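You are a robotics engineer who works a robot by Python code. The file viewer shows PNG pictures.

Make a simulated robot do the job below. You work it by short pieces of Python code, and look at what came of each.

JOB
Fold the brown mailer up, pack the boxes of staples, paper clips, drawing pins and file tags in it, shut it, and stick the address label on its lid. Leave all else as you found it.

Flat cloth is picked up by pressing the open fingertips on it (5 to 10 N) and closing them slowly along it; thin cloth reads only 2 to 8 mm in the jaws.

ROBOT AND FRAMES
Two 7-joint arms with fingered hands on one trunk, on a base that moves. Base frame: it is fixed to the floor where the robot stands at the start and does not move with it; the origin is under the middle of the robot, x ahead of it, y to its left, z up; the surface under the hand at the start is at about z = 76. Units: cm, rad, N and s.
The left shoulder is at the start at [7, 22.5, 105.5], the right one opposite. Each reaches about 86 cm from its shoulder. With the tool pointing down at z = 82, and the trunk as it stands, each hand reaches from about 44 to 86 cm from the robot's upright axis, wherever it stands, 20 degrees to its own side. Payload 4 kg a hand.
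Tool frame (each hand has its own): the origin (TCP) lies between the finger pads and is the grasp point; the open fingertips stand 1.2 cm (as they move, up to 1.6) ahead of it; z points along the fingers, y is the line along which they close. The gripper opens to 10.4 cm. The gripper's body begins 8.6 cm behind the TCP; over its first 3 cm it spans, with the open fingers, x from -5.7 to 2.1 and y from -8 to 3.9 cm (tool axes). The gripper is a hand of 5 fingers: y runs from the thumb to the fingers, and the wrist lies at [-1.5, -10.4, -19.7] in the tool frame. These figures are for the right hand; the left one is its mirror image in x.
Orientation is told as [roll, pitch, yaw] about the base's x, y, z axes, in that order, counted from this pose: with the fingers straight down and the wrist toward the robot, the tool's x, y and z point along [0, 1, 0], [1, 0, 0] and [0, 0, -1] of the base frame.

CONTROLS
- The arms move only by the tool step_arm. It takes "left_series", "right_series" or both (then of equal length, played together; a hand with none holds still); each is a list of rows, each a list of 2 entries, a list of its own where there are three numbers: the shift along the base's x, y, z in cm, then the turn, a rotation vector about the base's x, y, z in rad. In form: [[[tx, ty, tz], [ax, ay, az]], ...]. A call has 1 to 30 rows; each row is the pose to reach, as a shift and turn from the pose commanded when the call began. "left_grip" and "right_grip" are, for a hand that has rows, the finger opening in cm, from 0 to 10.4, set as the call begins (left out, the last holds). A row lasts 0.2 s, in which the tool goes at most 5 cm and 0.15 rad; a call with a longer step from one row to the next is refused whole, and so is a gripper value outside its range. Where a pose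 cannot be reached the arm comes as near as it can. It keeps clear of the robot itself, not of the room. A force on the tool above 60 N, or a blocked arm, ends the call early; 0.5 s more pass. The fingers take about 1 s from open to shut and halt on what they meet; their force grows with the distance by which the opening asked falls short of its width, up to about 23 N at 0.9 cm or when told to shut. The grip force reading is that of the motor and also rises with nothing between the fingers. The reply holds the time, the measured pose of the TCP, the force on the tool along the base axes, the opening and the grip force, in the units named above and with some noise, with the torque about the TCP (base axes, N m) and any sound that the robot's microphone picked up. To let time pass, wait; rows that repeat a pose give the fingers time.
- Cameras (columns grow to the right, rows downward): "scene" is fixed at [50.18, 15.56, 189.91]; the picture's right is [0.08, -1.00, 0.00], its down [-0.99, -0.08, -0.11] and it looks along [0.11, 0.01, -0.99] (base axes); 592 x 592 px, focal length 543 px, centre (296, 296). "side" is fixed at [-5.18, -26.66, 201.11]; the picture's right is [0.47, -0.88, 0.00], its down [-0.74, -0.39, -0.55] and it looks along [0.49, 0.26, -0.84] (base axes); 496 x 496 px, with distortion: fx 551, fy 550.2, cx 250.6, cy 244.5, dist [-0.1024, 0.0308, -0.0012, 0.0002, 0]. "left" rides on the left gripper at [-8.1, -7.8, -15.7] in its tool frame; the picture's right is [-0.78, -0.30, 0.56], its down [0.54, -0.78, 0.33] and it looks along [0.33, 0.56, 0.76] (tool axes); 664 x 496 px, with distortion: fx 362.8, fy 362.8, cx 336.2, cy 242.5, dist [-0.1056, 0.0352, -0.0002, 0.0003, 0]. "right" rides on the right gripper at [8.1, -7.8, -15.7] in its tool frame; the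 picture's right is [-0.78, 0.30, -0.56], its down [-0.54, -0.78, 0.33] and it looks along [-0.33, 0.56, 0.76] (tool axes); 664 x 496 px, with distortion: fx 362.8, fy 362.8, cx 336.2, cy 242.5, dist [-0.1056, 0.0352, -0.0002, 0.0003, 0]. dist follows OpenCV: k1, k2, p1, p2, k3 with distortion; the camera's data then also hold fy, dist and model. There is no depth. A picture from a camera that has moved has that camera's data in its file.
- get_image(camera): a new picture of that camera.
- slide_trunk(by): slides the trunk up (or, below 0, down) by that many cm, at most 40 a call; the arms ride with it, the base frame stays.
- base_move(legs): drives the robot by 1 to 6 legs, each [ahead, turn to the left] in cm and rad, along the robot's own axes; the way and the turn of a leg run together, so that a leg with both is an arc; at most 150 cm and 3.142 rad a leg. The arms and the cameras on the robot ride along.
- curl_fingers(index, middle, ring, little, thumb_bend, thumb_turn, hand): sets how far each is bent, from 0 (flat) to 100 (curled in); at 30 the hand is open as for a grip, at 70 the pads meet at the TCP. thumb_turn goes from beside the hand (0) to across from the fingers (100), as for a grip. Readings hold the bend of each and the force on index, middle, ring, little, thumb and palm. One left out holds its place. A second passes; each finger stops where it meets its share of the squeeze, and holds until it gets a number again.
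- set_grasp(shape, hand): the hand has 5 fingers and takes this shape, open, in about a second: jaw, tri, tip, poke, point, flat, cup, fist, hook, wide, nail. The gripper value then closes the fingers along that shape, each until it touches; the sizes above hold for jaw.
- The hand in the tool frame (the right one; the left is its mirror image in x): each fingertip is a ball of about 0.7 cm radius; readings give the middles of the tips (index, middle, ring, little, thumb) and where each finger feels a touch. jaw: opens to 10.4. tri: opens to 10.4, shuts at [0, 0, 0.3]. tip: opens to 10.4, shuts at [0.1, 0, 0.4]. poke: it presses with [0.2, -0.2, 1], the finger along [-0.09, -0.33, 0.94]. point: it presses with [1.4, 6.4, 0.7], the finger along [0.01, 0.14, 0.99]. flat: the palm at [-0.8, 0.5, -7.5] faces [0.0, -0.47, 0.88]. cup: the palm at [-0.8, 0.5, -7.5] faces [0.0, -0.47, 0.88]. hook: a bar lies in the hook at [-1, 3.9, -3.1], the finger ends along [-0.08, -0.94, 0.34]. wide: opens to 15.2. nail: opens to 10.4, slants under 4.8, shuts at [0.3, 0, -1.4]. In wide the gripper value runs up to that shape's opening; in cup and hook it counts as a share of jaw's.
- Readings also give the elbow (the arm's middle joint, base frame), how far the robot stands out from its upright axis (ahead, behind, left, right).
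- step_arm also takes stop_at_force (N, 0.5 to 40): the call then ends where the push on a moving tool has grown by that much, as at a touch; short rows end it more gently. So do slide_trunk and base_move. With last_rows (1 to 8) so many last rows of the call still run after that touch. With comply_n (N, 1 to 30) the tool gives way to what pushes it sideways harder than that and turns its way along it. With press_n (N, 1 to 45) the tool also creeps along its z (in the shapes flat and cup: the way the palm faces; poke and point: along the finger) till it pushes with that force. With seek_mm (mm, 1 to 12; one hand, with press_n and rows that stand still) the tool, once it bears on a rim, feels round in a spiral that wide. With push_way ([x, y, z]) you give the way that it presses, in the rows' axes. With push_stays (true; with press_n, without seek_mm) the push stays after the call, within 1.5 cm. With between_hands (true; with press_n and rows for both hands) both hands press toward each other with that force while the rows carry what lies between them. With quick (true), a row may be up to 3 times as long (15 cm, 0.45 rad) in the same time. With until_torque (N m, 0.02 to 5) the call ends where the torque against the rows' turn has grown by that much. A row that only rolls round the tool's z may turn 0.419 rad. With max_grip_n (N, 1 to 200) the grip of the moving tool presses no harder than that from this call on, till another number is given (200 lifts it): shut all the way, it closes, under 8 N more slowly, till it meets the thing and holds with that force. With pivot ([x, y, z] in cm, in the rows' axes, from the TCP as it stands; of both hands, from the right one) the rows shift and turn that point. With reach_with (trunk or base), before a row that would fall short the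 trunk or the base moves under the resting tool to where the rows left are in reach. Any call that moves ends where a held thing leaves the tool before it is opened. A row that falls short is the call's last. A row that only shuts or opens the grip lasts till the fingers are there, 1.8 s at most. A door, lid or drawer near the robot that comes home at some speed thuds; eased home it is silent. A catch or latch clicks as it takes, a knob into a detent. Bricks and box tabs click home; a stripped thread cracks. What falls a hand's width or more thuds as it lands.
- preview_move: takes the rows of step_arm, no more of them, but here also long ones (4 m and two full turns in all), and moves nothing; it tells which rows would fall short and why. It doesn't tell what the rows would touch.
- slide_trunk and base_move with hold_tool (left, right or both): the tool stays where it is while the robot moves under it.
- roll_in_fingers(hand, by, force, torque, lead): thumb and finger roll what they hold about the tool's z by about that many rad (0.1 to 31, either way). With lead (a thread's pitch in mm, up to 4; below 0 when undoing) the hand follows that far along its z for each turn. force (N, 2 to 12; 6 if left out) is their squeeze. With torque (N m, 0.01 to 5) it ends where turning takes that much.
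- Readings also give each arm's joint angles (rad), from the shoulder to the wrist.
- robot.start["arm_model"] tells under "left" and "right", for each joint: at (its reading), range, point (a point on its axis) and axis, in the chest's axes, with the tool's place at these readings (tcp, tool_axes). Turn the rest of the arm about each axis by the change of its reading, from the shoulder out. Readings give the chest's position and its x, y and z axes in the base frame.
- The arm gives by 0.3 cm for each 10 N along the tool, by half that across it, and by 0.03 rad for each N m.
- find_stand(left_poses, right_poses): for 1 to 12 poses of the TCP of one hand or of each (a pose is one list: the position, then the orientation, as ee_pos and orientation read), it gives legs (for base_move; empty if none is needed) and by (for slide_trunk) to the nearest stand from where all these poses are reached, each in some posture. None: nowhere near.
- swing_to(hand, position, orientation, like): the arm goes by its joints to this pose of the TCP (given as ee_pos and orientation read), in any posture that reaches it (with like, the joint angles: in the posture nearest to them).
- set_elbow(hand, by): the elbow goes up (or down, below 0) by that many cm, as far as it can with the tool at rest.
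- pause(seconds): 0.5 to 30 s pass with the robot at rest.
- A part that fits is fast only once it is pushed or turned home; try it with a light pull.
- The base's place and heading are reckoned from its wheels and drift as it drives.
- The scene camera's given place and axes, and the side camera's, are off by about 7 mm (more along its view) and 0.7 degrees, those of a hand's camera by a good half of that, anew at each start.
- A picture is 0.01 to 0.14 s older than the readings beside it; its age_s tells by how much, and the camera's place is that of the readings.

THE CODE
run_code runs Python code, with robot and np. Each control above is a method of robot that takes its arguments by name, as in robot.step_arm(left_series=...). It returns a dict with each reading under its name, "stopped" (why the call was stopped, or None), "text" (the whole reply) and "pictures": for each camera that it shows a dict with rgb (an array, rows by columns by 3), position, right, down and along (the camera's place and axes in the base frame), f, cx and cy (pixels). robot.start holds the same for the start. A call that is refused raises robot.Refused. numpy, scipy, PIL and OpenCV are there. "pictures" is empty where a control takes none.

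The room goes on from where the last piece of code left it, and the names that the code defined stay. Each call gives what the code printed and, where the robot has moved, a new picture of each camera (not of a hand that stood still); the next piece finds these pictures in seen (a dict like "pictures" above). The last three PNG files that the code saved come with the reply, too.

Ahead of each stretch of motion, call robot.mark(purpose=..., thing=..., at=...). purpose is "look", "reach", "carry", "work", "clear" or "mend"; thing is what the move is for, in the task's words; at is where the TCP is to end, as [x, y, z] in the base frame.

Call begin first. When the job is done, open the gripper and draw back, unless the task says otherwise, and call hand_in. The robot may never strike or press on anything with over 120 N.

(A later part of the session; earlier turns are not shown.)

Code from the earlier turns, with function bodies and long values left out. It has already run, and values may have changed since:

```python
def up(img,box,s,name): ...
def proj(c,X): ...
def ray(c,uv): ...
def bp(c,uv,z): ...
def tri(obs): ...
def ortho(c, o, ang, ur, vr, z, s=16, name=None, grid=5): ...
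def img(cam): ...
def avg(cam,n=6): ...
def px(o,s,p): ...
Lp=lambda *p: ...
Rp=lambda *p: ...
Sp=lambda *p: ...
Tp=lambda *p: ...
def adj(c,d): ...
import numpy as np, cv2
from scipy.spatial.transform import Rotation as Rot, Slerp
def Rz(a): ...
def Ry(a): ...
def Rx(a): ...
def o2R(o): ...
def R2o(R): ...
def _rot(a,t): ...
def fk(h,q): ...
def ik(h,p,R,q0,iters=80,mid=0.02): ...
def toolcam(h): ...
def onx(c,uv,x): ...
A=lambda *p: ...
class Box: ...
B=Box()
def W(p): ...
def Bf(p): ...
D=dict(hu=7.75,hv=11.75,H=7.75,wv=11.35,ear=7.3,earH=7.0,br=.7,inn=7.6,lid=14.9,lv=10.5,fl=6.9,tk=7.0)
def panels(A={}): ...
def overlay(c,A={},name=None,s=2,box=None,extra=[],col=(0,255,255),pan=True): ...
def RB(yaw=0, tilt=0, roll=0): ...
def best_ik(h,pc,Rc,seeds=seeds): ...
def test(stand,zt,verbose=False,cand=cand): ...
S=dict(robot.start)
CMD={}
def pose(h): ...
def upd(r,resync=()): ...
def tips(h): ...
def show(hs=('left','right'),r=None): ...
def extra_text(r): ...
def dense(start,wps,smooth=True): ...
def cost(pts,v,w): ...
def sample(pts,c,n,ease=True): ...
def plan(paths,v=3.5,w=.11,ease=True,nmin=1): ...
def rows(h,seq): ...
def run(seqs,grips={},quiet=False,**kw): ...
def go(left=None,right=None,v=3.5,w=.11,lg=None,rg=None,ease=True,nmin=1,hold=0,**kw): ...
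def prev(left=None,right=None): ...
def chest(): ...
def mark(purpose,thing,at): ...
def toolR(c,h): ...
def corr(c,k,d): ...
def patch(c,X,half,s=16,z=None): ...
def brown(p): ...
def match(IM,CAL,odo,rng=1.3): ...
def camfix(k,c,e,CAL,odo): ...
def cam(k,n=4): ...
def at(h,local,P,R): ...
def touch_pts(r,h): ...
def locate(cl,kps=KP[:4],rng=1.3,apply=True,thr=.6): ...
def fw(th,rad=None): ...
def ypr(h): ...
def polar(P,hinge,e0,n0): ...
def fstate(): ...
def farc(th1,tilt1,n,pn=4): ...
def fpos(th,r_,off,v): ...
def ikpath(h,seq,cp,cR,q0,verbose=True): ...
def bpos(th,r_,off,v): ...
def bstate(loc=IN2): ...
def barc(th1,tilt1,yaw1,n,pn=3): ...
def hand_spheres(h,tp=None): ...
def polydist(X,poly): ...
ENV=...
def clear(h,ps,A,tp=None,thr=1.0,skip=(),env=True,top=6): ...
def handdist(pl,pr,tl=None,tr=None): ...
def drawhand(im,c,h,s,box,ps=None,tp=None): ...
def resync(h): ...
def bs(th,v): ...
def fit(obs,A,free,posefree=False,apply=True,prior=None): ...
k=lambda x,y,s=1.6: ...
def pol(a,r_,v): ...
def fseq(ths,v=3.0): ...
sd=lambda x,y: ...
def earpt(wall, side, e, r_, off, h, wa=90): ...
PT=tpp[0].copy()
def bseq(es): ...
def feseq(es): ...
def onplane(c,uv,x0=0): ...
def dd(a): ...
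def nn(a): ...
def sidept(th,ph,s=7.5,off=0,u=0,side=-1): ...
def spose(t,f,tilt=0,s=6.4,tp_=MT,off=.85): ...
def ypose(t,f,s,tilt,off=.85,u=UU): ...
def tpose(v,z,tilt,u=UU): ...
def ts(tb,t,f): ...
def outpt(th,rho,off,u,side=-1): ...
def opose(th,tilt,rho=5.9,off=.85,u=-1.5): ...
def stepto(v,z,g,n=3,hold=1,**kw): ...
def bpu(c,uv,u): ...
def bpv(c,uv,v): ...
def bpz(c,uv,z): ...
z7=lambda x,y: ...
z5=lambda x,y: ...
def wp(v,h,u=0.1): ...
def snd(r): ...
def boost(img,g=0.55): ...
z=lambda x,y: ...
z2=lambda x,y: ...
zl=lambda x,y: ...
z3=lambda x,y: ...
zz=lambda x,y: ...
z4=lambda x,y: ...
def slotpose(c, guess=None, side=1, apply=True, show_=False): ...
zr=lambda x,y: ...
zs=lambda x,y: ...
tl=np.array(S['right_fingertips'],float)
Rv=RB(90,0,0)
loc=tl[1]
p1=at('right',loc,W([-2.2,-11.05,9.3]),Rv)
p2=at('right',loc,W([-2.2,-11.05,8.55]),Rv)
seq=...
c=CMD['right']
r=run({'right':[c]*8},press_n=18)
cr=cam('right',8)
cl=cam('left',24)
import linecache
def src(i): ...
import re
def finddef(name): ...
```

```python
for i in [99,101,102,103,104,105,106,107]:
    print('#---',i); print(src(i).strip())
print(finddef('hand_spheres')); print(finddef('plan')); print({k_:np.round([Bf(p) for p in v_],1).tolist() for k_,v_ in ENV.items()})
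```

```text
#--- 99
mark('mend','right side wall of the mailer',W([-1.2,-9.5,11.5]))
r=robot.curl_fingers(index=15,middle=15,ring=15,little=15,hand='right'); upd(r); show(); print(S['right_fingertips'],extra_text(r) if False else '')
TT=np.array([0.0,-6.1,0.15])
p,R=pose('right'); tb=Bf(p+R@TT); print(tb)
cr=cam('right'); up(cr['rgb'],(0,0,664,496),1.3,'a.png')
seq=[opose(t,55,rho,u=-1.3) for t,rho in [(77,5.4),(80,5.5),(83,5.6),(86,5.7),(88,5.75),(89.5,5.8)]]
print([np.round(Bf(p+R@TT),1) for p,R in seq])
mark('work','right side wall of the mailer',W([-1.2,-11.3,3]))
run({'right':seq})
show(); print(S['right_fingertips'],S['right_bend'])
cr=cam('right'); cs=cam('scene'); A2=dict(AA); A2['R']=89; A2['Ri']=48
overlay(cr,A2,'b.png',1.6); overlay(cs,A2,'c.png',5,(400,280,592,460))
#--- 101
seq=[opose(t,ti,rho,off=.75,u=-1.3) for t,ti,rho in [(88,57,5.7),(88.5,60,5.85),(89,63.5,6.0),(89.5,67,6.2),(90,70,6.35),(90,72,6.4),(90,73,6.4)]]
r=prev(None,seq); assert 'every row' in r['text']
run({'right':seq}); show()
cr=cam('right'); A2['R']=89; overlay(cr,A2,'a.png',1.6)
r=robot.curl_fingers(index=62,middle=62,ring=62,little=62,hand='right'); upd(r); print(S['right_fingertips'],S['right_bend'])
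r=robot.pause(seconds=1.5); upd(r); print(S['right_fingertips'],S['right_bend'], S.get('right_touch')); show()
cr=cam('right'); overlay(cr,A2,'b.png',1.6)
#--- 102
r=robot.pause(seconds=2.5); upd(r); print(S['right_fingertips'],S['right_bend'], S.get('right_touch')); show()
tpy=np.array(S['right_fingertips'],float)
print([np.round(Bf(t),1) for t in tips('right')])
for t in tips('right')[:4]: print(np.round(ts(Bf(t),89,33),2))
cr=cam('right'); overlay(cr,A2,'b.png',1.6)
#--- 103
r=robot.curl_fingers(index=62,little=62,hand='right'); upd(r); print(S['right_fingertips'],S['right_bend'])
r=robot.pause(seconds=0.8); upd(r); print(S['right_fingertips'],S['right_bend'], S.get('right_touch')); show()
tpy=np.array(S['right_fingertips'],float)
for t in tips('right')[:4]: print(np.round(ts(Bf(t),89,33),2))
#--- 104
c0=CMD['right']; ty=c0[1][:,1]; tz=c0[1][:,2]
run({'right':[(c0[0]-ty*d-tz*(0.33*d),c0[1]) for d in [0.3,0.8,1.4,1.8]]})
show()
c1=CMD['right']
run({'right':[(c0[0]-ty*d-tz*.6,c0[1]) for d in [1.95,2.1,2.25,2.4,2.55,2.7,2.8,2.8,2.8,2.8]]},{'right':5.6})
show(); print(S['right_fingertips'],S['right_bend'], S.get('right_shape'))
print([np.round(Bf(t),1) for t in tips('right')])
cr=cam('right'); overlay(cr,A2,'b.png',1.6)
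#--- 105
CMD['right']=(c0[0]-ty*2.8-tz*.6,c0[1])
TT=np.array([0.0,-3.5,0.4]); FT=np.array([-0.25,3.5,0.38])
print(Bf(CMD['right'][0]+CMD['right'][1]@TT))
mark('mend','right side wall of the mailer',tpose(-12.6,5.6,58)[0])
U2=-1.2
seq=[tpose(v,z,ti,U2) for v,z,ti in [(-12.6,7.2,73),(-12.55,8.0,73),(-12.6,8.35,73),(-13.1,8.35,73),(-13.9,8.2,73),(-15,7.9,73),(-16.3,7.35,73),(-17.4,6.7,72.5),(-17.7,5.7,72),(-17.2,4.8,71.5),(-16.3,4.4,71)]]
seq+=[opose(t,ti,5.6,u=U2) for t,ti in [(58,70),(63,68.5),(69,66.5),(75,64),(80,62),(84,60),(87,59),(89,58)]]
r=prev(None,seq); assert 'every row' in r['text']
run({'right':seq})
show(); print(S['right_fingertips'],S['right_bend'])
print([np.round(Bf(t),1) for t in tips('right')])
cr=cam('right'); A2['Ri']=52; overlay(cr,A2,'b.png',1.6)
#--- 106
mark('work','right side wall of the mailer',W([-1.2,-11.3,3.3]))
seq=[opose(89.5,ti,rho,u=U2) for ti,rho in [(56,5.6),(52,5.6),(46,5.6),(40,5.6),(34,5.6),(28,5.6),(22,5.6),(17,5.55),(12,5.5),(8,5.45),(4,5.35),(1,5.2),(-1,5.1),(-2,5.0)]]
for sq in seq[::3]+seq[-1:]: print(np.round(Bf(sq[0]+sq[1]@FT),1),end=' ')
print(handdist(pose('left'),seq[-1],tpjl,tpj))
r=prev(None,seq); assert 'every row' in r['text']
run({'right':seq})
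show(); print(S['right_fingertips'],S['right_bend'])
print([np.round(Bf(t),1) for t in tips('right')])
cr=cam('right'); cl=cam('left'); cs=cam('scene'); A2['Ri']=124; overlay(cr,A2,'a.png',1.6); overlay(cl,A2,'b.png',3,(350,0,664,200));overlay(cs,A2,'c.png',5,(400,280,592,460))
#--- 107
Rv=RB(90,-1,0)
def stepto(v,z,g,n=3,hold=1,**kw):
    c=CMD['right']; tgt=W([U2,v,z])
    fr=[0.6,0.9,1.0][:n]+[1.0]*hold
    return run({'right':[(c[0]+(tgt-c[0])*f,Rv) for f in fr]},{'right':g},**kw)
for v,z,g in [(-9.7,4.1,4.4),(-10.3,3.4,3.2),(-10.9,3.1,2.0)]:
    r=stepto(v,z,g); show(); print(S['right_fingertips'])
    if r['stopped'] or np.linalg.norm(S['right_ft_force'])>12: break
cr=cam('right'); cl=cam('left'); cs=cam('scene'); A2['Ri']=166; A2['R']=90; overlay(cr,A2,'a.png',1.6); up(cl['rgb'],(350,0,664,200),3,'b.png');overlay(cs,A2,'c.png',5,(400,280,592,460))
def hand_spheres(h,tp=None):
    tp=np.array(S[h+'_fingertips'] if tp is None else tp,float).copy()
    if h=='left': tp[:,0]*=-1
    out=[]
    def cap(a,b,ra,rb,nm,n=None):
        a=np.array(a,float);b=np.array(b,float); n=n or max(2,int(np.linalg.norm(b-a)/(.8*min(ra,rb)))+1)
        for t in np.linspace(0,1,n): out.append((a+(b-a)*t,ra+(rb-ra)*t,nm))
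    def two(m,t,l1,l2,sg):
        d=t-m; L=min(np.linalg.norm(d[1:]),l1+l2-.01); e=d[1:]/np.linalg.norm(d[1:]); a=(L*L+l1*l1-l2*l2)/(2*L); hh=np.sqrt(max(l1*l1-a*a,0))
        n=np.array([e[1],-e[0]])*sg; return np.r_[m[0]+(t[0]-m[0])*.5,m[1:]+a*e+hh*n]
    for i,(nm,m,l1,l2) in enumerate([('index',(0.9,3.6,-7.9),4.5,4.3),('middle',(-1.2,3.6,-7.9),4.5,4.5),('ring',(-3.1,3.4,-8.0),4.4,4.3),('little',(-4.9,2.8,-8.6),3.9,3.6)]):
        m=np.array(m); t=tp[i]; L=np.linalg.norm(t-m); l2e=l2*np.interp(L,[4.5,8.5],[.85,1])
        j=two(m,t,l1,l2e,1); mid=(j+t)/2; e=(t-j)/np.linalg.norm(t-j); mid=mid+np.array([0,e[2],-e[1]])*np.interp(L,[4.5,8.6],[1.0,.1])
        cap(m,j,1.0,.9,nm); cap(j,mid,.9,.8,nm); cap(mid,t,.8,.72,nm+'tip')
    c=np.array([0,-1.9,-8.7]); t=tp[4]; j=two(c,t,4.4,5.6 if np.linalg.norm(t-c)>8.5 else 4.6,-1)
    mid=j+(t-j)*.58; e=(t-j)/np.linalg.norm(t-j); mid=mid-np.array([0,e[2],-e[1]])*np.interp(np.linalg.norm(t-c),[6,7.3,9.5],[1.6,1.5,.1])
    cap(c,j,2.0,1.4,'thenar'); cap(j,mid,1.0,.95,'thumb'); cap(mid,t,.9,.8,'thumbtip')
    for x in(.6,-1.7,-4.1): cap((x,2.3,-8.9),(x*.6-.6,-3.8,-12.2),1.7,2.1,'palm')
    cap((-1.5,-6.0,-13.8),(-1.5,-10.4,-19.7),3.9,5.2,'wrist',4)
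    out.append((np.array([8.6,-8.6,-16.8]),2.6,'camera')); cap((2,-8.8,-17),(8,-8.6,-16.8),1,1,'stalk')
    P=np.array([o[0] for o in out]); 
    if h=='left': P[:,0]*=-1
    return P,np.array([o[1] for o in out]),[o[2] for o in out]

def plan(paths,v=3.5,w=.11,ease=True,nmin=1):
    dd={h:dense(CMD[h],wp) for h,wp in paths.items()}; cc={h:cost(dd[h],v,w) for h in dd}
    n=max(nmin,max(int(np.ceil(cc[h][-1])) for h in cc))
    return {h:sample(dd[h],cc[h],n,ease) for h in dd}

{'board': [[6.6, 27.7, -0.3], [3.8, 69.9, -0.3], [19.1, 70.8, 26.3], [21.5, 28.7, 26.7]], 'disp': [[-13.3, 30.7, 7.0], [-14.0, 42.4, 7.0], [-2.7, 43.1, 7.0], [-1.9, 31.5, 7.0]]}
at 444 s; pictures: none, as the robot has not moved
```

```python
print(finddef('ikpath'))
def mir(q):
    p,R=q; Rb=Rz(B.a); M=Rb@np.diag([1,-1,1.])@Rb.T
    return (B.o+M@(p-B.o), M@R@np.diag([-1,1,1.]))
def mtp(tp): t=np.array(tp,float).copy(); t[...,0]*=-1; return t
D['t']=0.28
AA={'F':87.5,'B':88,'lid':19,'fR':10,'BR':90,'FR':90,'R':90,'Ri':180}
cs=cam('scene'); cd=cam('side'); cr=cam('right'); cl=cam('left')
overlay(cs,AA,'a.png',4,(260,240,560,440)); overlay(cd,AA,'b.png',4,(200,200,420,400)); overlay(cr,AA,'c.png',1.6)
```

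```text
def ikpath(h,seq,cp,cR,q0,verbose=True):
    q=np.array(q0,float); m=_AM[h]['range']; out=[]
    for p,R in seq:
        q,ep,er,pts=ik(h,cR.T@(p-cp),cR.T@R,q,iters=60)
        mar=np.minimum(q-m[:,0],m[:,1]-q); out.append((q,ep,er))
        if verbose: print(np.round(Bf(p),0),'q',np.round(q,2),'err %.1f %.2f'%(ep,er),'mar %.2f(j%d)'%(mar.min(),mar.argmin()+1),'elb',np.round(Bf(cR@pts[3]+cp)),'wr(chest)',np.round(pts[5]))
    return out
at 444 s; pictures: a.png, b.png, c.png
```

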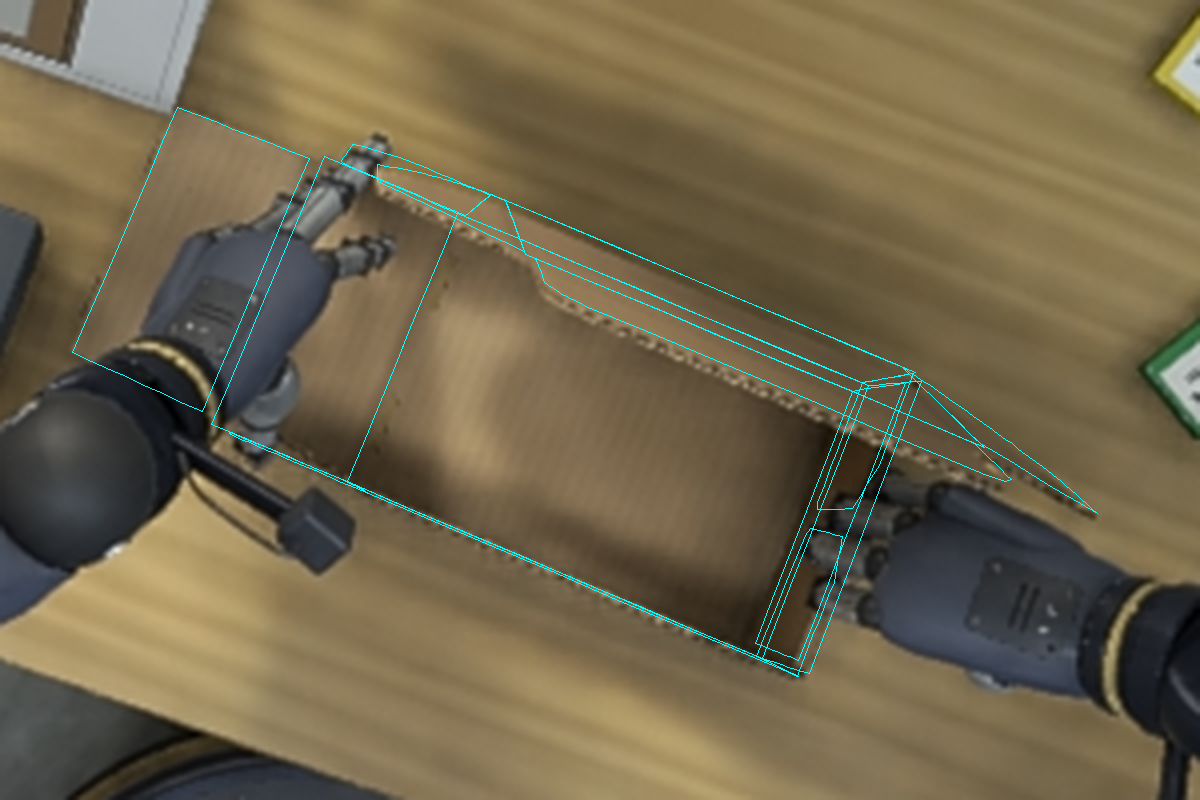

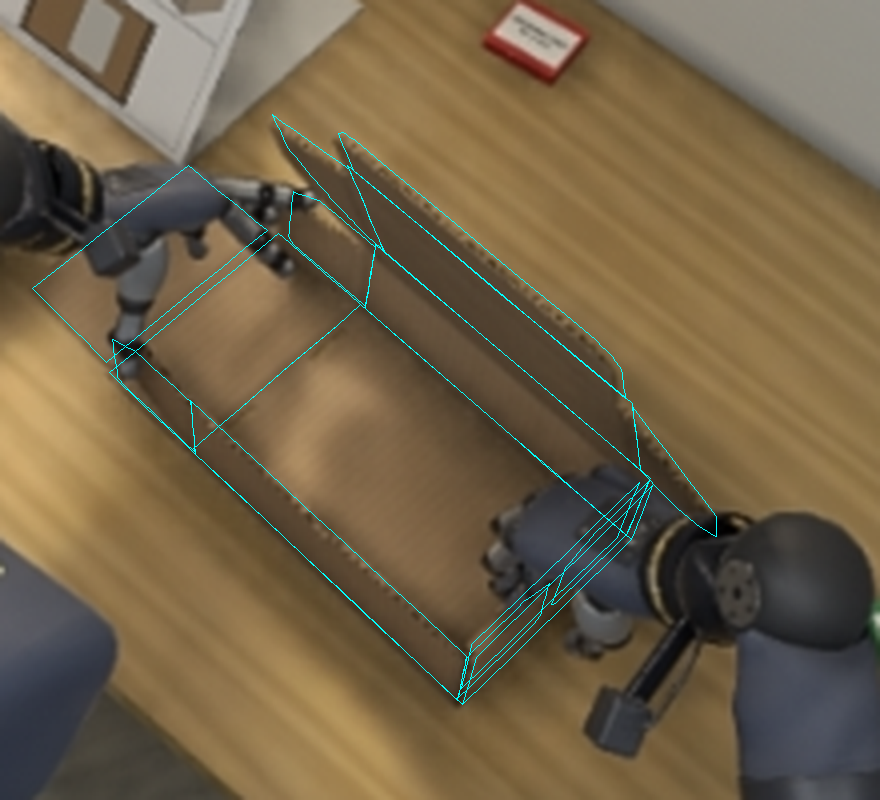

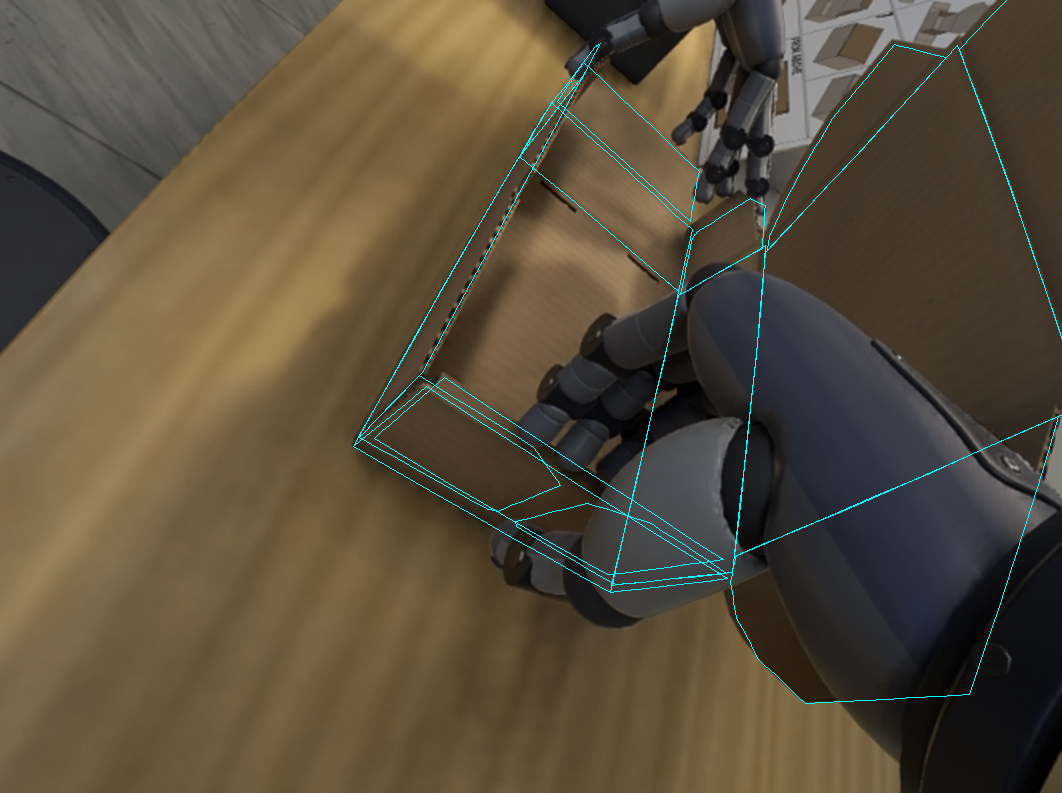

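```python
o_old,a_old=B.o.copy(),B.a
SH=np.array([-1.5,-18,0])
B.o=W(SH)
TT=np.array([0.0,-3.5,0.4])
tp56=np.array([[0.6,3.5,0.4],[-1.1,3.55,0.42],[-2.75,3.6,0],[-4.2,3.6,-1.3],[0,-3.5,0.4]]); tp56l=mtp(tp56)
UU=U2=-2.0
cp=np.array(S['chest position'],float); cR=np.array(S['chest axes'],float).T
st=mir(at('right',PT,W([10.5,-23,9]),RB(0,0,30)))
sets={'back ear':[st]+[mir(q) for q in bseq([-7,45,90,135,165])],
 'front ear':[mir(q) for q in feseq([-12,50,110,158])],
 'under':[mir(tpose(-30,2,48,UU)),mir(tpose(-23.5,1.5,48,UU))],
 'stage1':[mir(ypose(*q,u=UU)) for q in [(0,66,3,38),(16,90,2.85,37),(53,90,2.5,28),(90,94,2.2,14)]],
 'stage2':[mir(tpose(-17.7,5.7,72,UU))]+[mir(opose(t,ti,5.6,u=UU)) for t,ti in [(58,70),(75,64),(89,58),(89.5,30),(89.5,0)]]}
q=S['left_joint angles']
for n,sq in sets.items():
    print(n); out=ikpath('left',sq,cp,cR,q); q=out[-1][0]
    clear('left',sq,{},tp=tp56l,thr=3,skip=tuple(panels({}).keys()))
print({k_:np.round([Bf(p) for p in v_],1).tolist() for k_,v_ in ENV.items()})
r=prev(sets['back ear']+sets['front ear']+sets['under']+sets['stage1']+sets['stage2'],None)
B.o,B.a=o_old,a_old
```

```text
back ear
[ 4. 24.  8.] q [ 0.42  0.63 -0.57  1.93  0.74 -1.09  0.83] err 0.0 0.00 mar 0.58(j4) elb [-31.  52.  16.] wr(chest) [ 43.  23. -16.]
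[ 3. 18.  1.] q [ 0.32  0.49 -0.66  1.82  0.58 -0.9   0.86] err 0.0 0.00 mar 0.70(j4) elb [-33.  48.  13.] wr(chest) [ 42.  18. -24.]
[-2. 18.  1.] q [ 0.29  0.61 -0.71  1.92  0.71 -0.87  0.75] err 0.0 0.00 mar 0.59(j4) elb [-34.  51.  14.] wr(chest) [ 39.  19. -24.]
[-4. 15.  1.] q [ 0.3   0.56 -0.77  1.96  0.66 -0.91  0.76] err 0.0 0.00 mar 0.56(j4) elb [-34.  50.  13.] wr(chest) [ 38.  16. -23.]
[-3. 10.  1.] q [ 0.3   0.39 -0.82  1.93  0.39 -1.01  0.94] err 0.0 0.00 mar 0.58(j4) elb [-33.  45.  11.] wr(chest) [ 37.  10. -23.]
[-1.  7.  1.] q [ 0.32  0.27 -0.85  1.86  0.21 -1.07  1.08] err 0.0 0.00 mar 0.65(j4) elb [-32.  41.  10.] wr(chest) [ 37.   6. -23.]
left [(-1.0, 'ringtip', 'table', '@1'), (-0.8, 'littletip', 'table', '@1'), (-0.5, 'middletip', 'table', '@1'), (0.1, 'thumbtip', 'table', '@1'), (0.4, 'ring', 'table', '@1'), (0.5, 'indextip', 'table', '@1'), (0.5, 'little', 'table', '@1'), (1.1, 'middle', 'table', '@1'), (1.8, 'thumb', 'table', '@1'), (2.1, 'index', 'table', '@1')]
front ear
[-16.  14.   2.] q [-0.13 -0.02 -0.95  2.13 -0.84 -1.82  1.08] err 0.0 0.00 mar 0.19(j6) elb [-46.  30.   8.] wr(chest) [ 22.  -2. -20.]
[-10.  14.   3.] q [-0.05 -0.1  -0.77  2.08 -0.69 -1.71  0.83] err 0.0 0.00 mar 0.30(j2) elb [-42.  28.   8.] wr(chest) [ 28.  -0. -18.]
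[-8. 10.  3.] q [ 0.06 -0.08 -0.8   2.05 -0.46 -1.66  0.65] err 0.0 0.00 mar 0.33(j2) elb [-39.  29.   8.] wr(chest) [ 29.  -1. -17.]
[-11.   7.   3.] q [ 0.04 -0.1  -0.91  2.04 -0.5  -1.66  0.68] err 0.0 0.00 mar 0.30(j2) elb [-40.  28.   8.] wr(chest) [ 26.  -3. -18.]
left [(0.5, 'thumbtip', 'table', '@0'), (0.9, 'indextip', 'table', '@0'), (0.9, 'middletip', 'table', '@0'), (1.3, 'ringtip', 'table', '@0'), (2.5, 'thumb', 'table', '@0'), (2.6, 'littletip', 'table', '@0'), (2.8, 'index', 'table', '@0'), (2.9, 'middle', 'table', '@0')]
under
[-2. 28.  5.] q [ 0.43  0.63 -0.52  1.25  2.25 -1.42 -1.71] err 0.0 0.00 mar 0.59(j6) elb [-31.  52.  16.] wr(chest) [ 50.  37. -30.]
[-2. 21.  4.] q [ 0.38  0.48 -0.45  1.32  2.08 -1.36 -1.62] err 0.0 0.00 mar 0.64(j6) elb [-31.  48.  13.] wr(chest) [ 50.  30. -31.]
left [(-1.0, 'wrist', 'disp', '@0'), (1.0, 'thumbtip', 'table', '@1'), (1.5, 'camera', 'disp', '@0'), (1.9, 'thumb', 'table', '@1'), (2.7, 'stalk', 'disp', '@0')]
stage1
[-2. 19.  5.] q [ 0.41  0.5  -0.5   1.48  1.89 -1.27 -1.42] err 0.0 0.00 mar 0.73(j6) elb [-30.  49.  14.] wr(chest) [ 49.  27. -26.]
[-2. 17.  8.] q [ 0.44  0.48 -0.52  1.57  1.83 -1.24 -1.29] err 0.0 0.00 mar 0.77(j6) elb [-29.  48.  14.] wr(chest) [ 49.  24. -23.]
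[-2. 12. 11.] q [ 0.58  0.45 -0.68  1.69  1.63 -1.16 -0.99] err 0.0 0.00 mar 0.82(j4) elb [-25.  47.  16.] wr(chest) [ 49.  17. -17.]
[-2.  6. 10.] q [ 0.79  0.33 -0.94  1.67  1.38 -1.15 -0.69] err 0.0 0.00 mar 0.73(j2) elb [-20.  44.  19.] wr(chest) [ 48.   8. -14.]
left [(2.2, 'thumbtip', 'table', '@0')]
stage2
[-2. 17.  9.] q [ 0.33  0.27 -0.3   1.2   2.25 -1.5  -1.71] err 0.0 0.00 mar 0.51(j6) elb [-31.  42.  11.] wr(chest) [ 49.  26. -35.]
[-2. 15.  8.] q [ 0.32  0.19 -0.25  1.18  2.13 -1.51 -1.71] err 0.0 0.00 mar 0.50(j6) elb [-31.  39.  10.] wr(chest) [ 49.  24. -36.]
[-2. 13.  8.] q [ 0.31  0.19 -0.28  1.3   2.03 -1.42 -1.61] err 0.0 0.00 mar 0.59(j6) elb [-31.  39.  10.] wr(chest) [ 49.  22. -33.]
[-2. 11.  9.] q [ 0.32  0.21 -0.34  1.39  1.94 -1.34 -1.53] err 0.0 0.00 mar 0.61(j2) elb [-31.  40.  10.] wr(chest) [ 49.  20. -30.]
[-2. 10.  8.] q [ 0.49  0.34 -0.62  1.61  1.57 -1.18 -1.09] err 0.0 0.00 mar 0.75(j2) elb [-27.  44.  13.] wr(chest) [ 49.  16. -21.]
[-2.  9.  6.] q [ 0.8   0.32 -0.99  1.64  1.22 -1.3  -0.63] err 0.0 0.00 mar 0.71(j6) elb [-20.  43.  19.] wr(chest) [ 48.   7. -15.]
left [(0.7, 'wrist', 'table', '@1')]
{'board': [[8.1, 45.7, -0.3], [5.3, 87.9, -0.3], [20.6, 88.8, 26.3], [23.0, 46.7, 26.7]], 'disp': [[-11.8, 48.7, 7.0], [-12.5, 60.4, 7.0], [-1.2, 61.1, 7.0], [-0.4, 49.5, 7.0]]}
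preview: every row is in reach
left fingertips at the last pose, as now bent (base frame): [[44.9, -22.4, 81.7], [45.0, -27.2, 83.4], [47.5, -25.7, 82.7], [50.3, -21.5, 83.3], [50.4, -12.0, 82.3]]
at 444 s; pictures: scene, side
```

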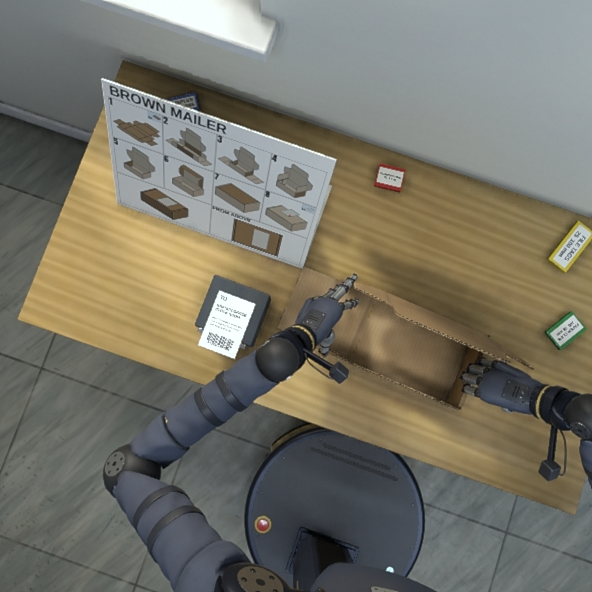

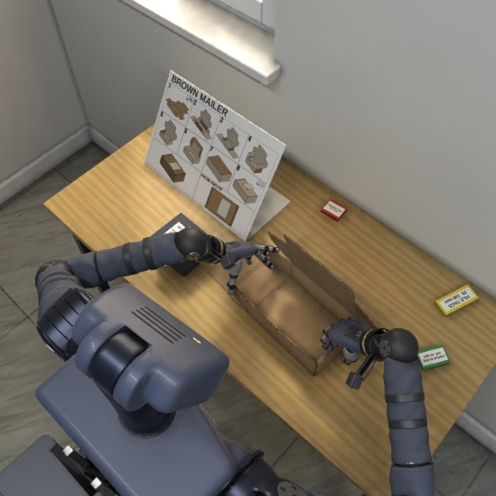

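```python
SH=np.array([-1.5,-20,0])
mark('clear','left ears of the mailer',pose('left')[0])
r=upd(robot.curl_fingers(thumb_bend=0,hand='left'))
CMD['left']=pose('left'); CMD['right']=pose('right')
Rv=RB(90,0,0)
gp=(W([-2.6,-11.4,5.2]),Rv)
mark('reach','right side wall of the mailer, to slide the box',gp[0])
go(right=[(W([-3.0,-12.8,9.6]),Rv),(W([-2.7,-11.6,9.3]),Rv),(W([-2.6,-11.4,7.6]),Rv),gp],v=1.5)
show()
r=go(right=[gp],rg=0,hold=2,max_grip_n=16); show()
print(S['left_fingertips'])
```

```text
> ['left_touch: [-, [0.96, 9.12, -1.44], [2.81, 8.69, -0.39], -, -]', "right joints allow a turn about the tool's z of: [2.269, -2.793]"]
left box [-1.83 15.51  5.31] rpy [-23.7  -0.6   0.9] err [ 0.11  0.03 -0.05] F(box) [-0.5  0.5  1.4] w 11.39 ff [0.0, 1.5, 0.6, 0.1, 0.1, 0.1] q [ 0.19  0.86 -0.43  2.02  0.8  -0.97  0.73]
right box [ -2.73 -11.3    4.94] rpy [ 0.  -0.1 90.2] err [-0.13  0.1  -0.26] F(box) [-0.3  0.5  0. ] w 2.52 ff [0.1, 0.1, 0.1, 0.0, 0.1, 0.0] q [ 0.64  0.52 -0.79  1.75  1.23 -1.34 -0.7 ]
t 446.7 stopped: None
  > ['left_mean force: [0.35, -0.01, 1.15]', 'left_touch: [-, [1.01, 9.12, -1.5], [2.66, 8.7, -0.39], -, -]', 'right_mean force: [0.02, 0.64, 0.17]', 'right_touch: [[0.51, 0.4, 0.44], [-1.1, 0.41, 0.43], [-2.75, 0.32, 0.0], [-4.25, 0.32, -1.15], [-0.06, -0.57, 0.28]]', "right joints allow a turn about the tool's z of: [2.269, -2.793]"]
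left box [-1.85 15.48  5.29] rpy [-23.6  -0.6   0.7] err [ 0.09 -0.   -0.07] F(box) [-0.2  0.5  0.7] w 11.39 ff [0.1, 1.1, 0.5, 0.0, 0.1, 0.0] q [ 0.19  0.86 -0.43  2.02  0.8  -0.97  0.73]
right box [ -2.77 -11.31   4.95] rpy [ 0.1  0.  90.4] err [-0.17  0.09 -0.25] F(box) [-0.6 -0.1 -0.1] w 0.32 ff [8.2, 3.5, 2.6, 1.7, 15.6, 0.2] q [ 0.64  0.52 -0.79  1.75  1.24 -1.34 -0.7 ]
t 448.7 stopped: None
[[-0.64, 5.59, 0.41], [1.01, 10.09, -1.32], [2.89, 7.96, -0.68], [4.21, 3.05, -1.25], [1.34, -7.15, -0.63]]
at 449 s; pictures: scene, right, left, side
```

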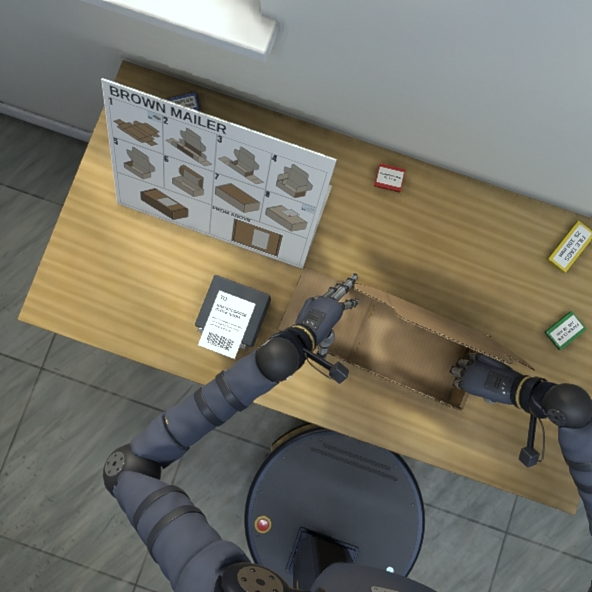

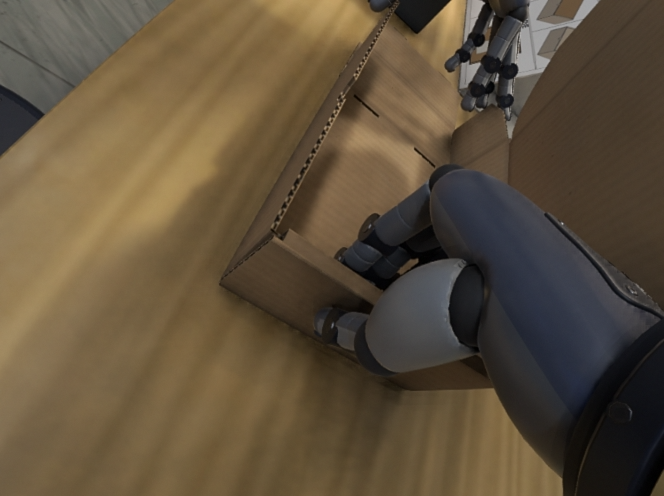

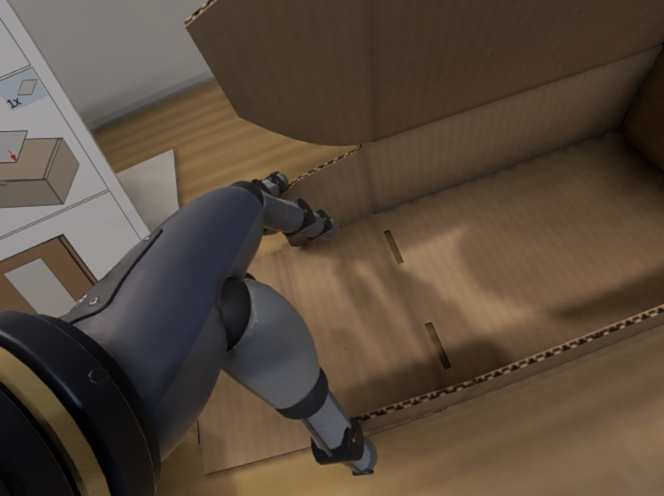

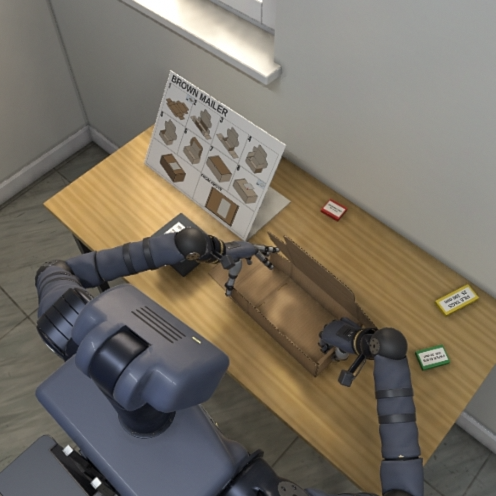

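```python
o_old=B.o.copy(); Rb=Rz(B.a)
c0=CMD['right']; l0=CMD['left']
B.o=W(SH)
st=mir(at('right',PT,W([10.5,-23,9]),RB(0,0,30)))
n=14; f=0.5-0.5*np.cos(np.pi*np.arange(1,n+1)/n)
rs=[(c0[0]+Rb@[SH[0]*np.clip((x-.3)/.7,0,1),SH[1]*x,0],c0[1]) for x in f]
rv=Rot.from_matrix(st[1]@l0[1].T).as_rotvec()
g=[0]*5+list(0.5-0.5*np.cos(np.pi*np.arange(1,10)/9))
ls=[(l0[0]+(st[0]-l0[0])*x,Rot.from_rotvec(rv*x).as_matrix()@l0[1]) for x in g]
print([round(float((Bf(a[0])-Bf(b[0]))[1]),1) for a,b in zip(ls,rs)])
mark('carry','the mailer, slid right for room',rs[-1][0])
r=run({'right':rs,'left':ls}); show()
r=upd(robot.set_grasp(shape='point',hand='left')); show(); print(S['left_fingertips'],S['left_bend'])
cs=cam('scene'); cd=cam('side'); cr=cam('right'); cl=cam('left')
for c in (cr,cl):
    try: slotpose(c)
    except Exception as e: print(e)
overlay(cs,AA,'a.png',4,(330,270,592,470)); overlay(cl,AA,'b.png',1.6); overlay(cr,AA,'c.png',1.6)
```

```text
[27.1, 27.9, 29.1, 30.7, 32.5, 34.3, 35.6, 36.3, 36.5, 36.5, 36.2, 35.9, 35.6, 35.5]
  > ['right_touch: [[0.47, 0.52, 0.37], [-1.07, 0.3, 0.36], [-2.63, 0.25, 0.05], [-4.25, -0.03, -1.21], [-0.03, -0.46, 0.3]]', "left joints allow a turn about the tool's z of: [3.491, -2.269]", "right joints allow a turn about the tool's z of: [2.443, -2.443]"]
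left box [ 4.12 24.32  8.09] rpy [-30.   -0.1  -0.1] err [ 0.    0.17 -0.08] F(box) [0.1 0.  0.2] w 11.95 ff [0.0, 0.1, 0.1, 0.1, 0.0, 0.0] q [ 0.41  0.56 -0.56  1.93  0.68 -1.12  0.83]
right box [ -2.59 -11.37   5.09] rpy [ 0.1 -0.1 90.2] err [ 0.01  0.03 -0.11] F(box) [-0.2 -0.3 -0.5] w 0.37 ff [9.6, 3.4, 1.7, 0.6, 15.4, 0.1] q [ 0.42  0.96 -0.52  1.77  1.6  -1.34 -1.1 ]
t 452.0 stopped: None
left box [ 4.08 24.3   8.08] rpy [-30.   -0.1  -0.1] err [-0.04  0.16 -0.09] F(box) [-0.5  0.5 -0.6] w 0.0 ff [0.0, 0.0, 0.0, 0.1, 0.0, 0.0] q [ 0.41  0.56 -0.56  1.93  0.68 -1.12  0.83]
right box [ -2.57 -11.36   5.1 ] rpy [ 0.1 -0.1 90.1] err [ 0.03  0.04 -0.1 ] F(box) [ 0.3 -0.2  0.3] w 0.34 ff [11.1, 3.0, 1.6, 0.7, 16.1, 0.0] q [ 0.42  0.96 -0.52  1.77  1.6  -1.34 -1.09]
t 453.6 stopped: None
[[-1.42, 6.32, 0.1], [0.98, -0.69, -5.47], [2.47, -1.08, -5.91], [3.73, -1.01, -6.2], [-1.94, 3.27, -2.75]] [26.0, 98.0, 97.0, 97.0, 100.0, 57.0]
slots [[ 5.31 10.25  1.24]
 [-2.25 11.06  2.32]]
slots [[ 5.85 10.    2.32]
 [-2.23 10.85  2.28]]
at 454 s; pictures: scene, right, left, side, a.png, b.png, c.png
```

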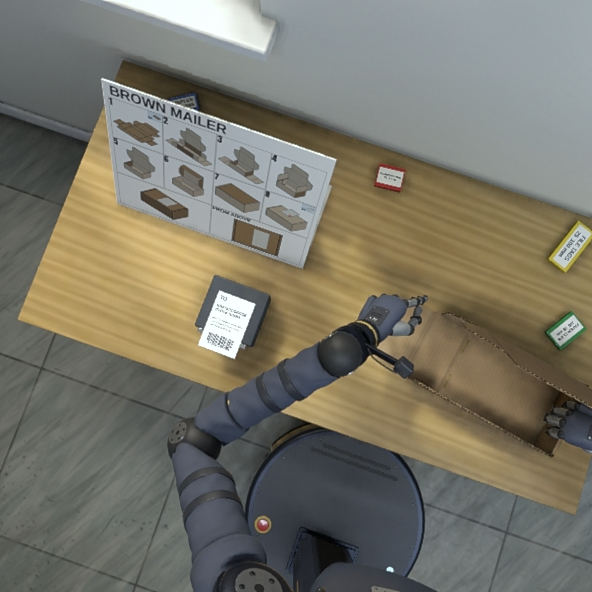

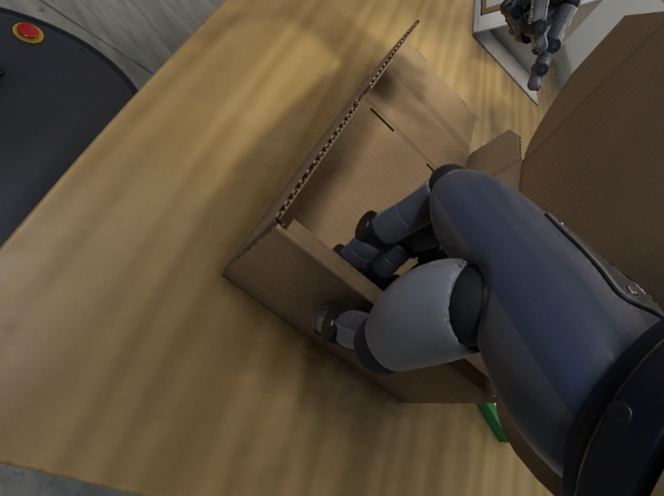

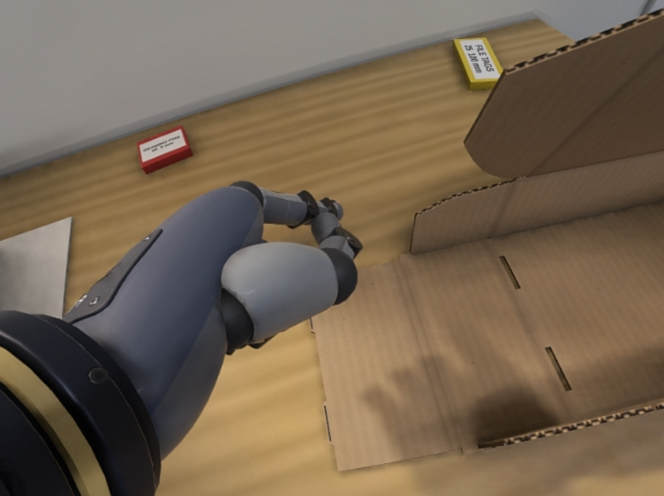

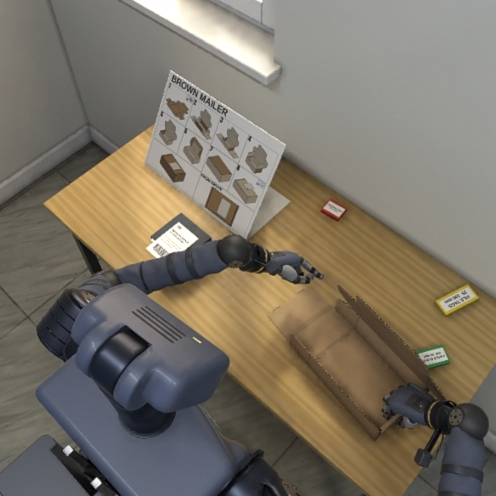

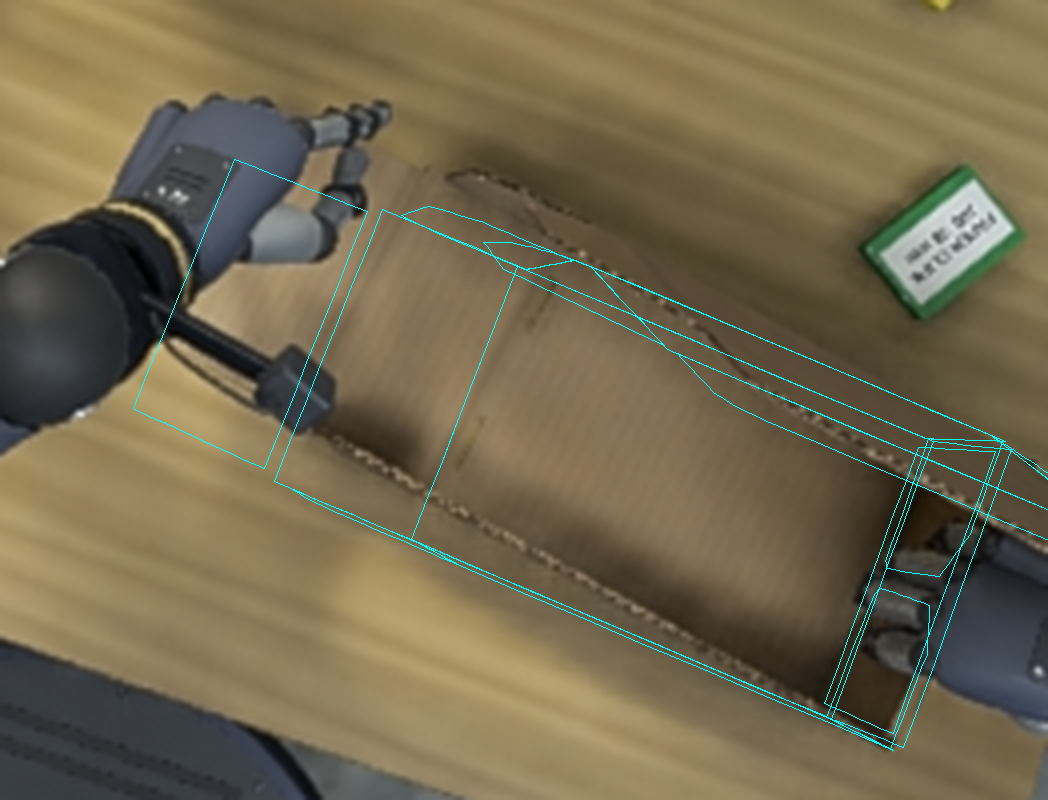

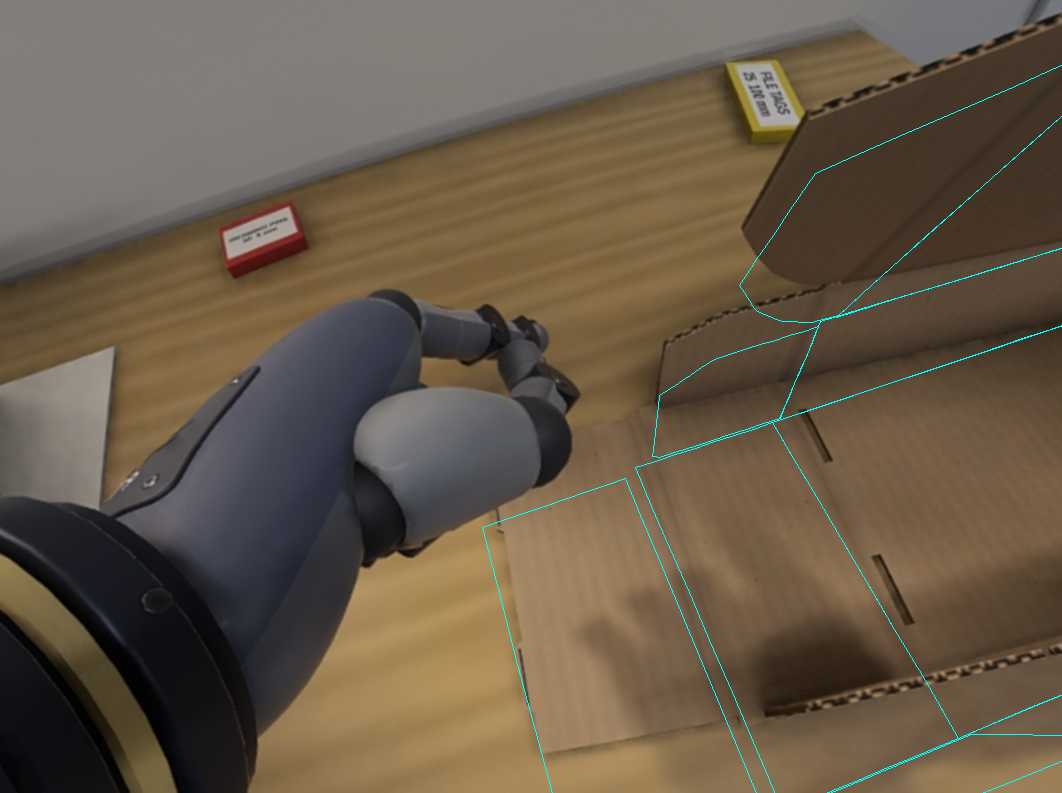

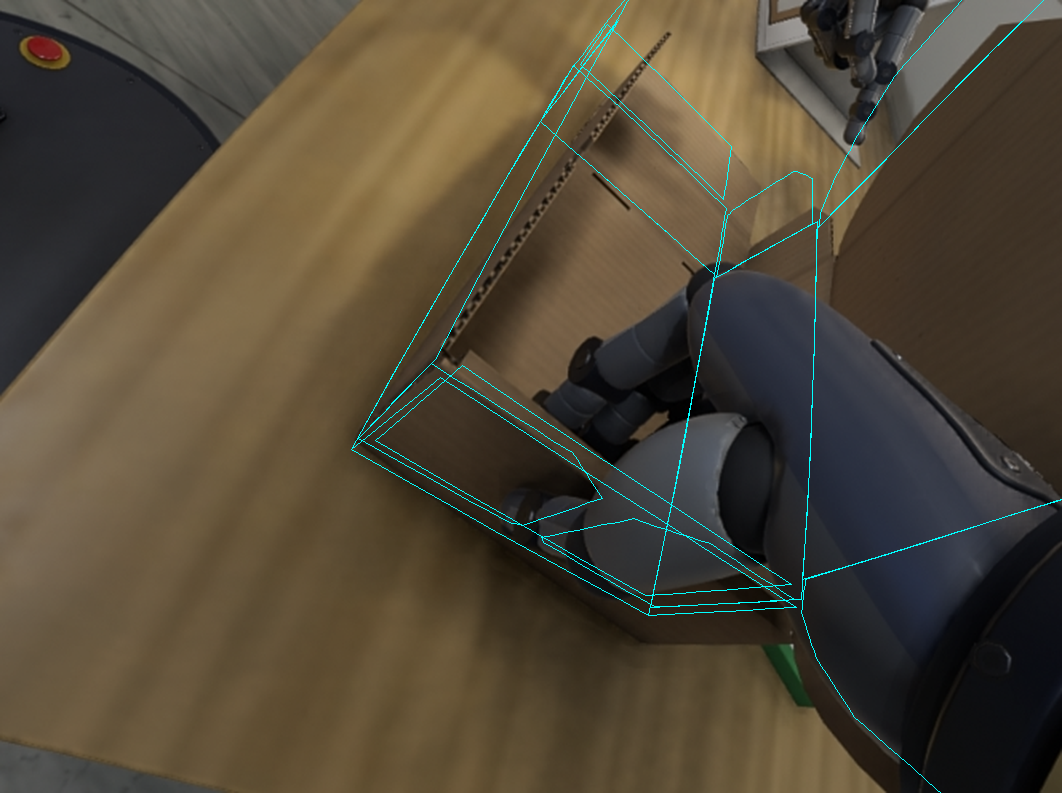

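```python
def rotabout(pt,da):
    P=W([pt[0],pt[1],0]); B.o=P+Rz(da)@(B.o-P); B.a+=da
rotabout((-2.6,-11.35),-6.8)
s1=slotpose(cl); s2=slotpose(cr)
print(np.round(bpz(cr,k(357,437),-.14),2), np.round(bpz(cr,k(641,641),-.14),2),np.round(bpz(cl,k(541,753),0),2))
overlay(cs,AA,'a.png',4,(330,270,592,470)); overlay(cl,AA,'b.png',1.6); overlay(cr,AA,'c.png',1.6)
```

```text
slots [[ 3.75 10.86  3.24]
 [-4.37 10.74  3.2 ]]
slots [[ 2.69 11.02  1.2 ]
 [-4.41 10.96  3.28]]
[ -7.73 -11.72  -0.14] [  7.79 -11.67  -0.14] [-7.65 27.29  0.  ]
at 454 s; pictures: a.png, b.png, c.png
```

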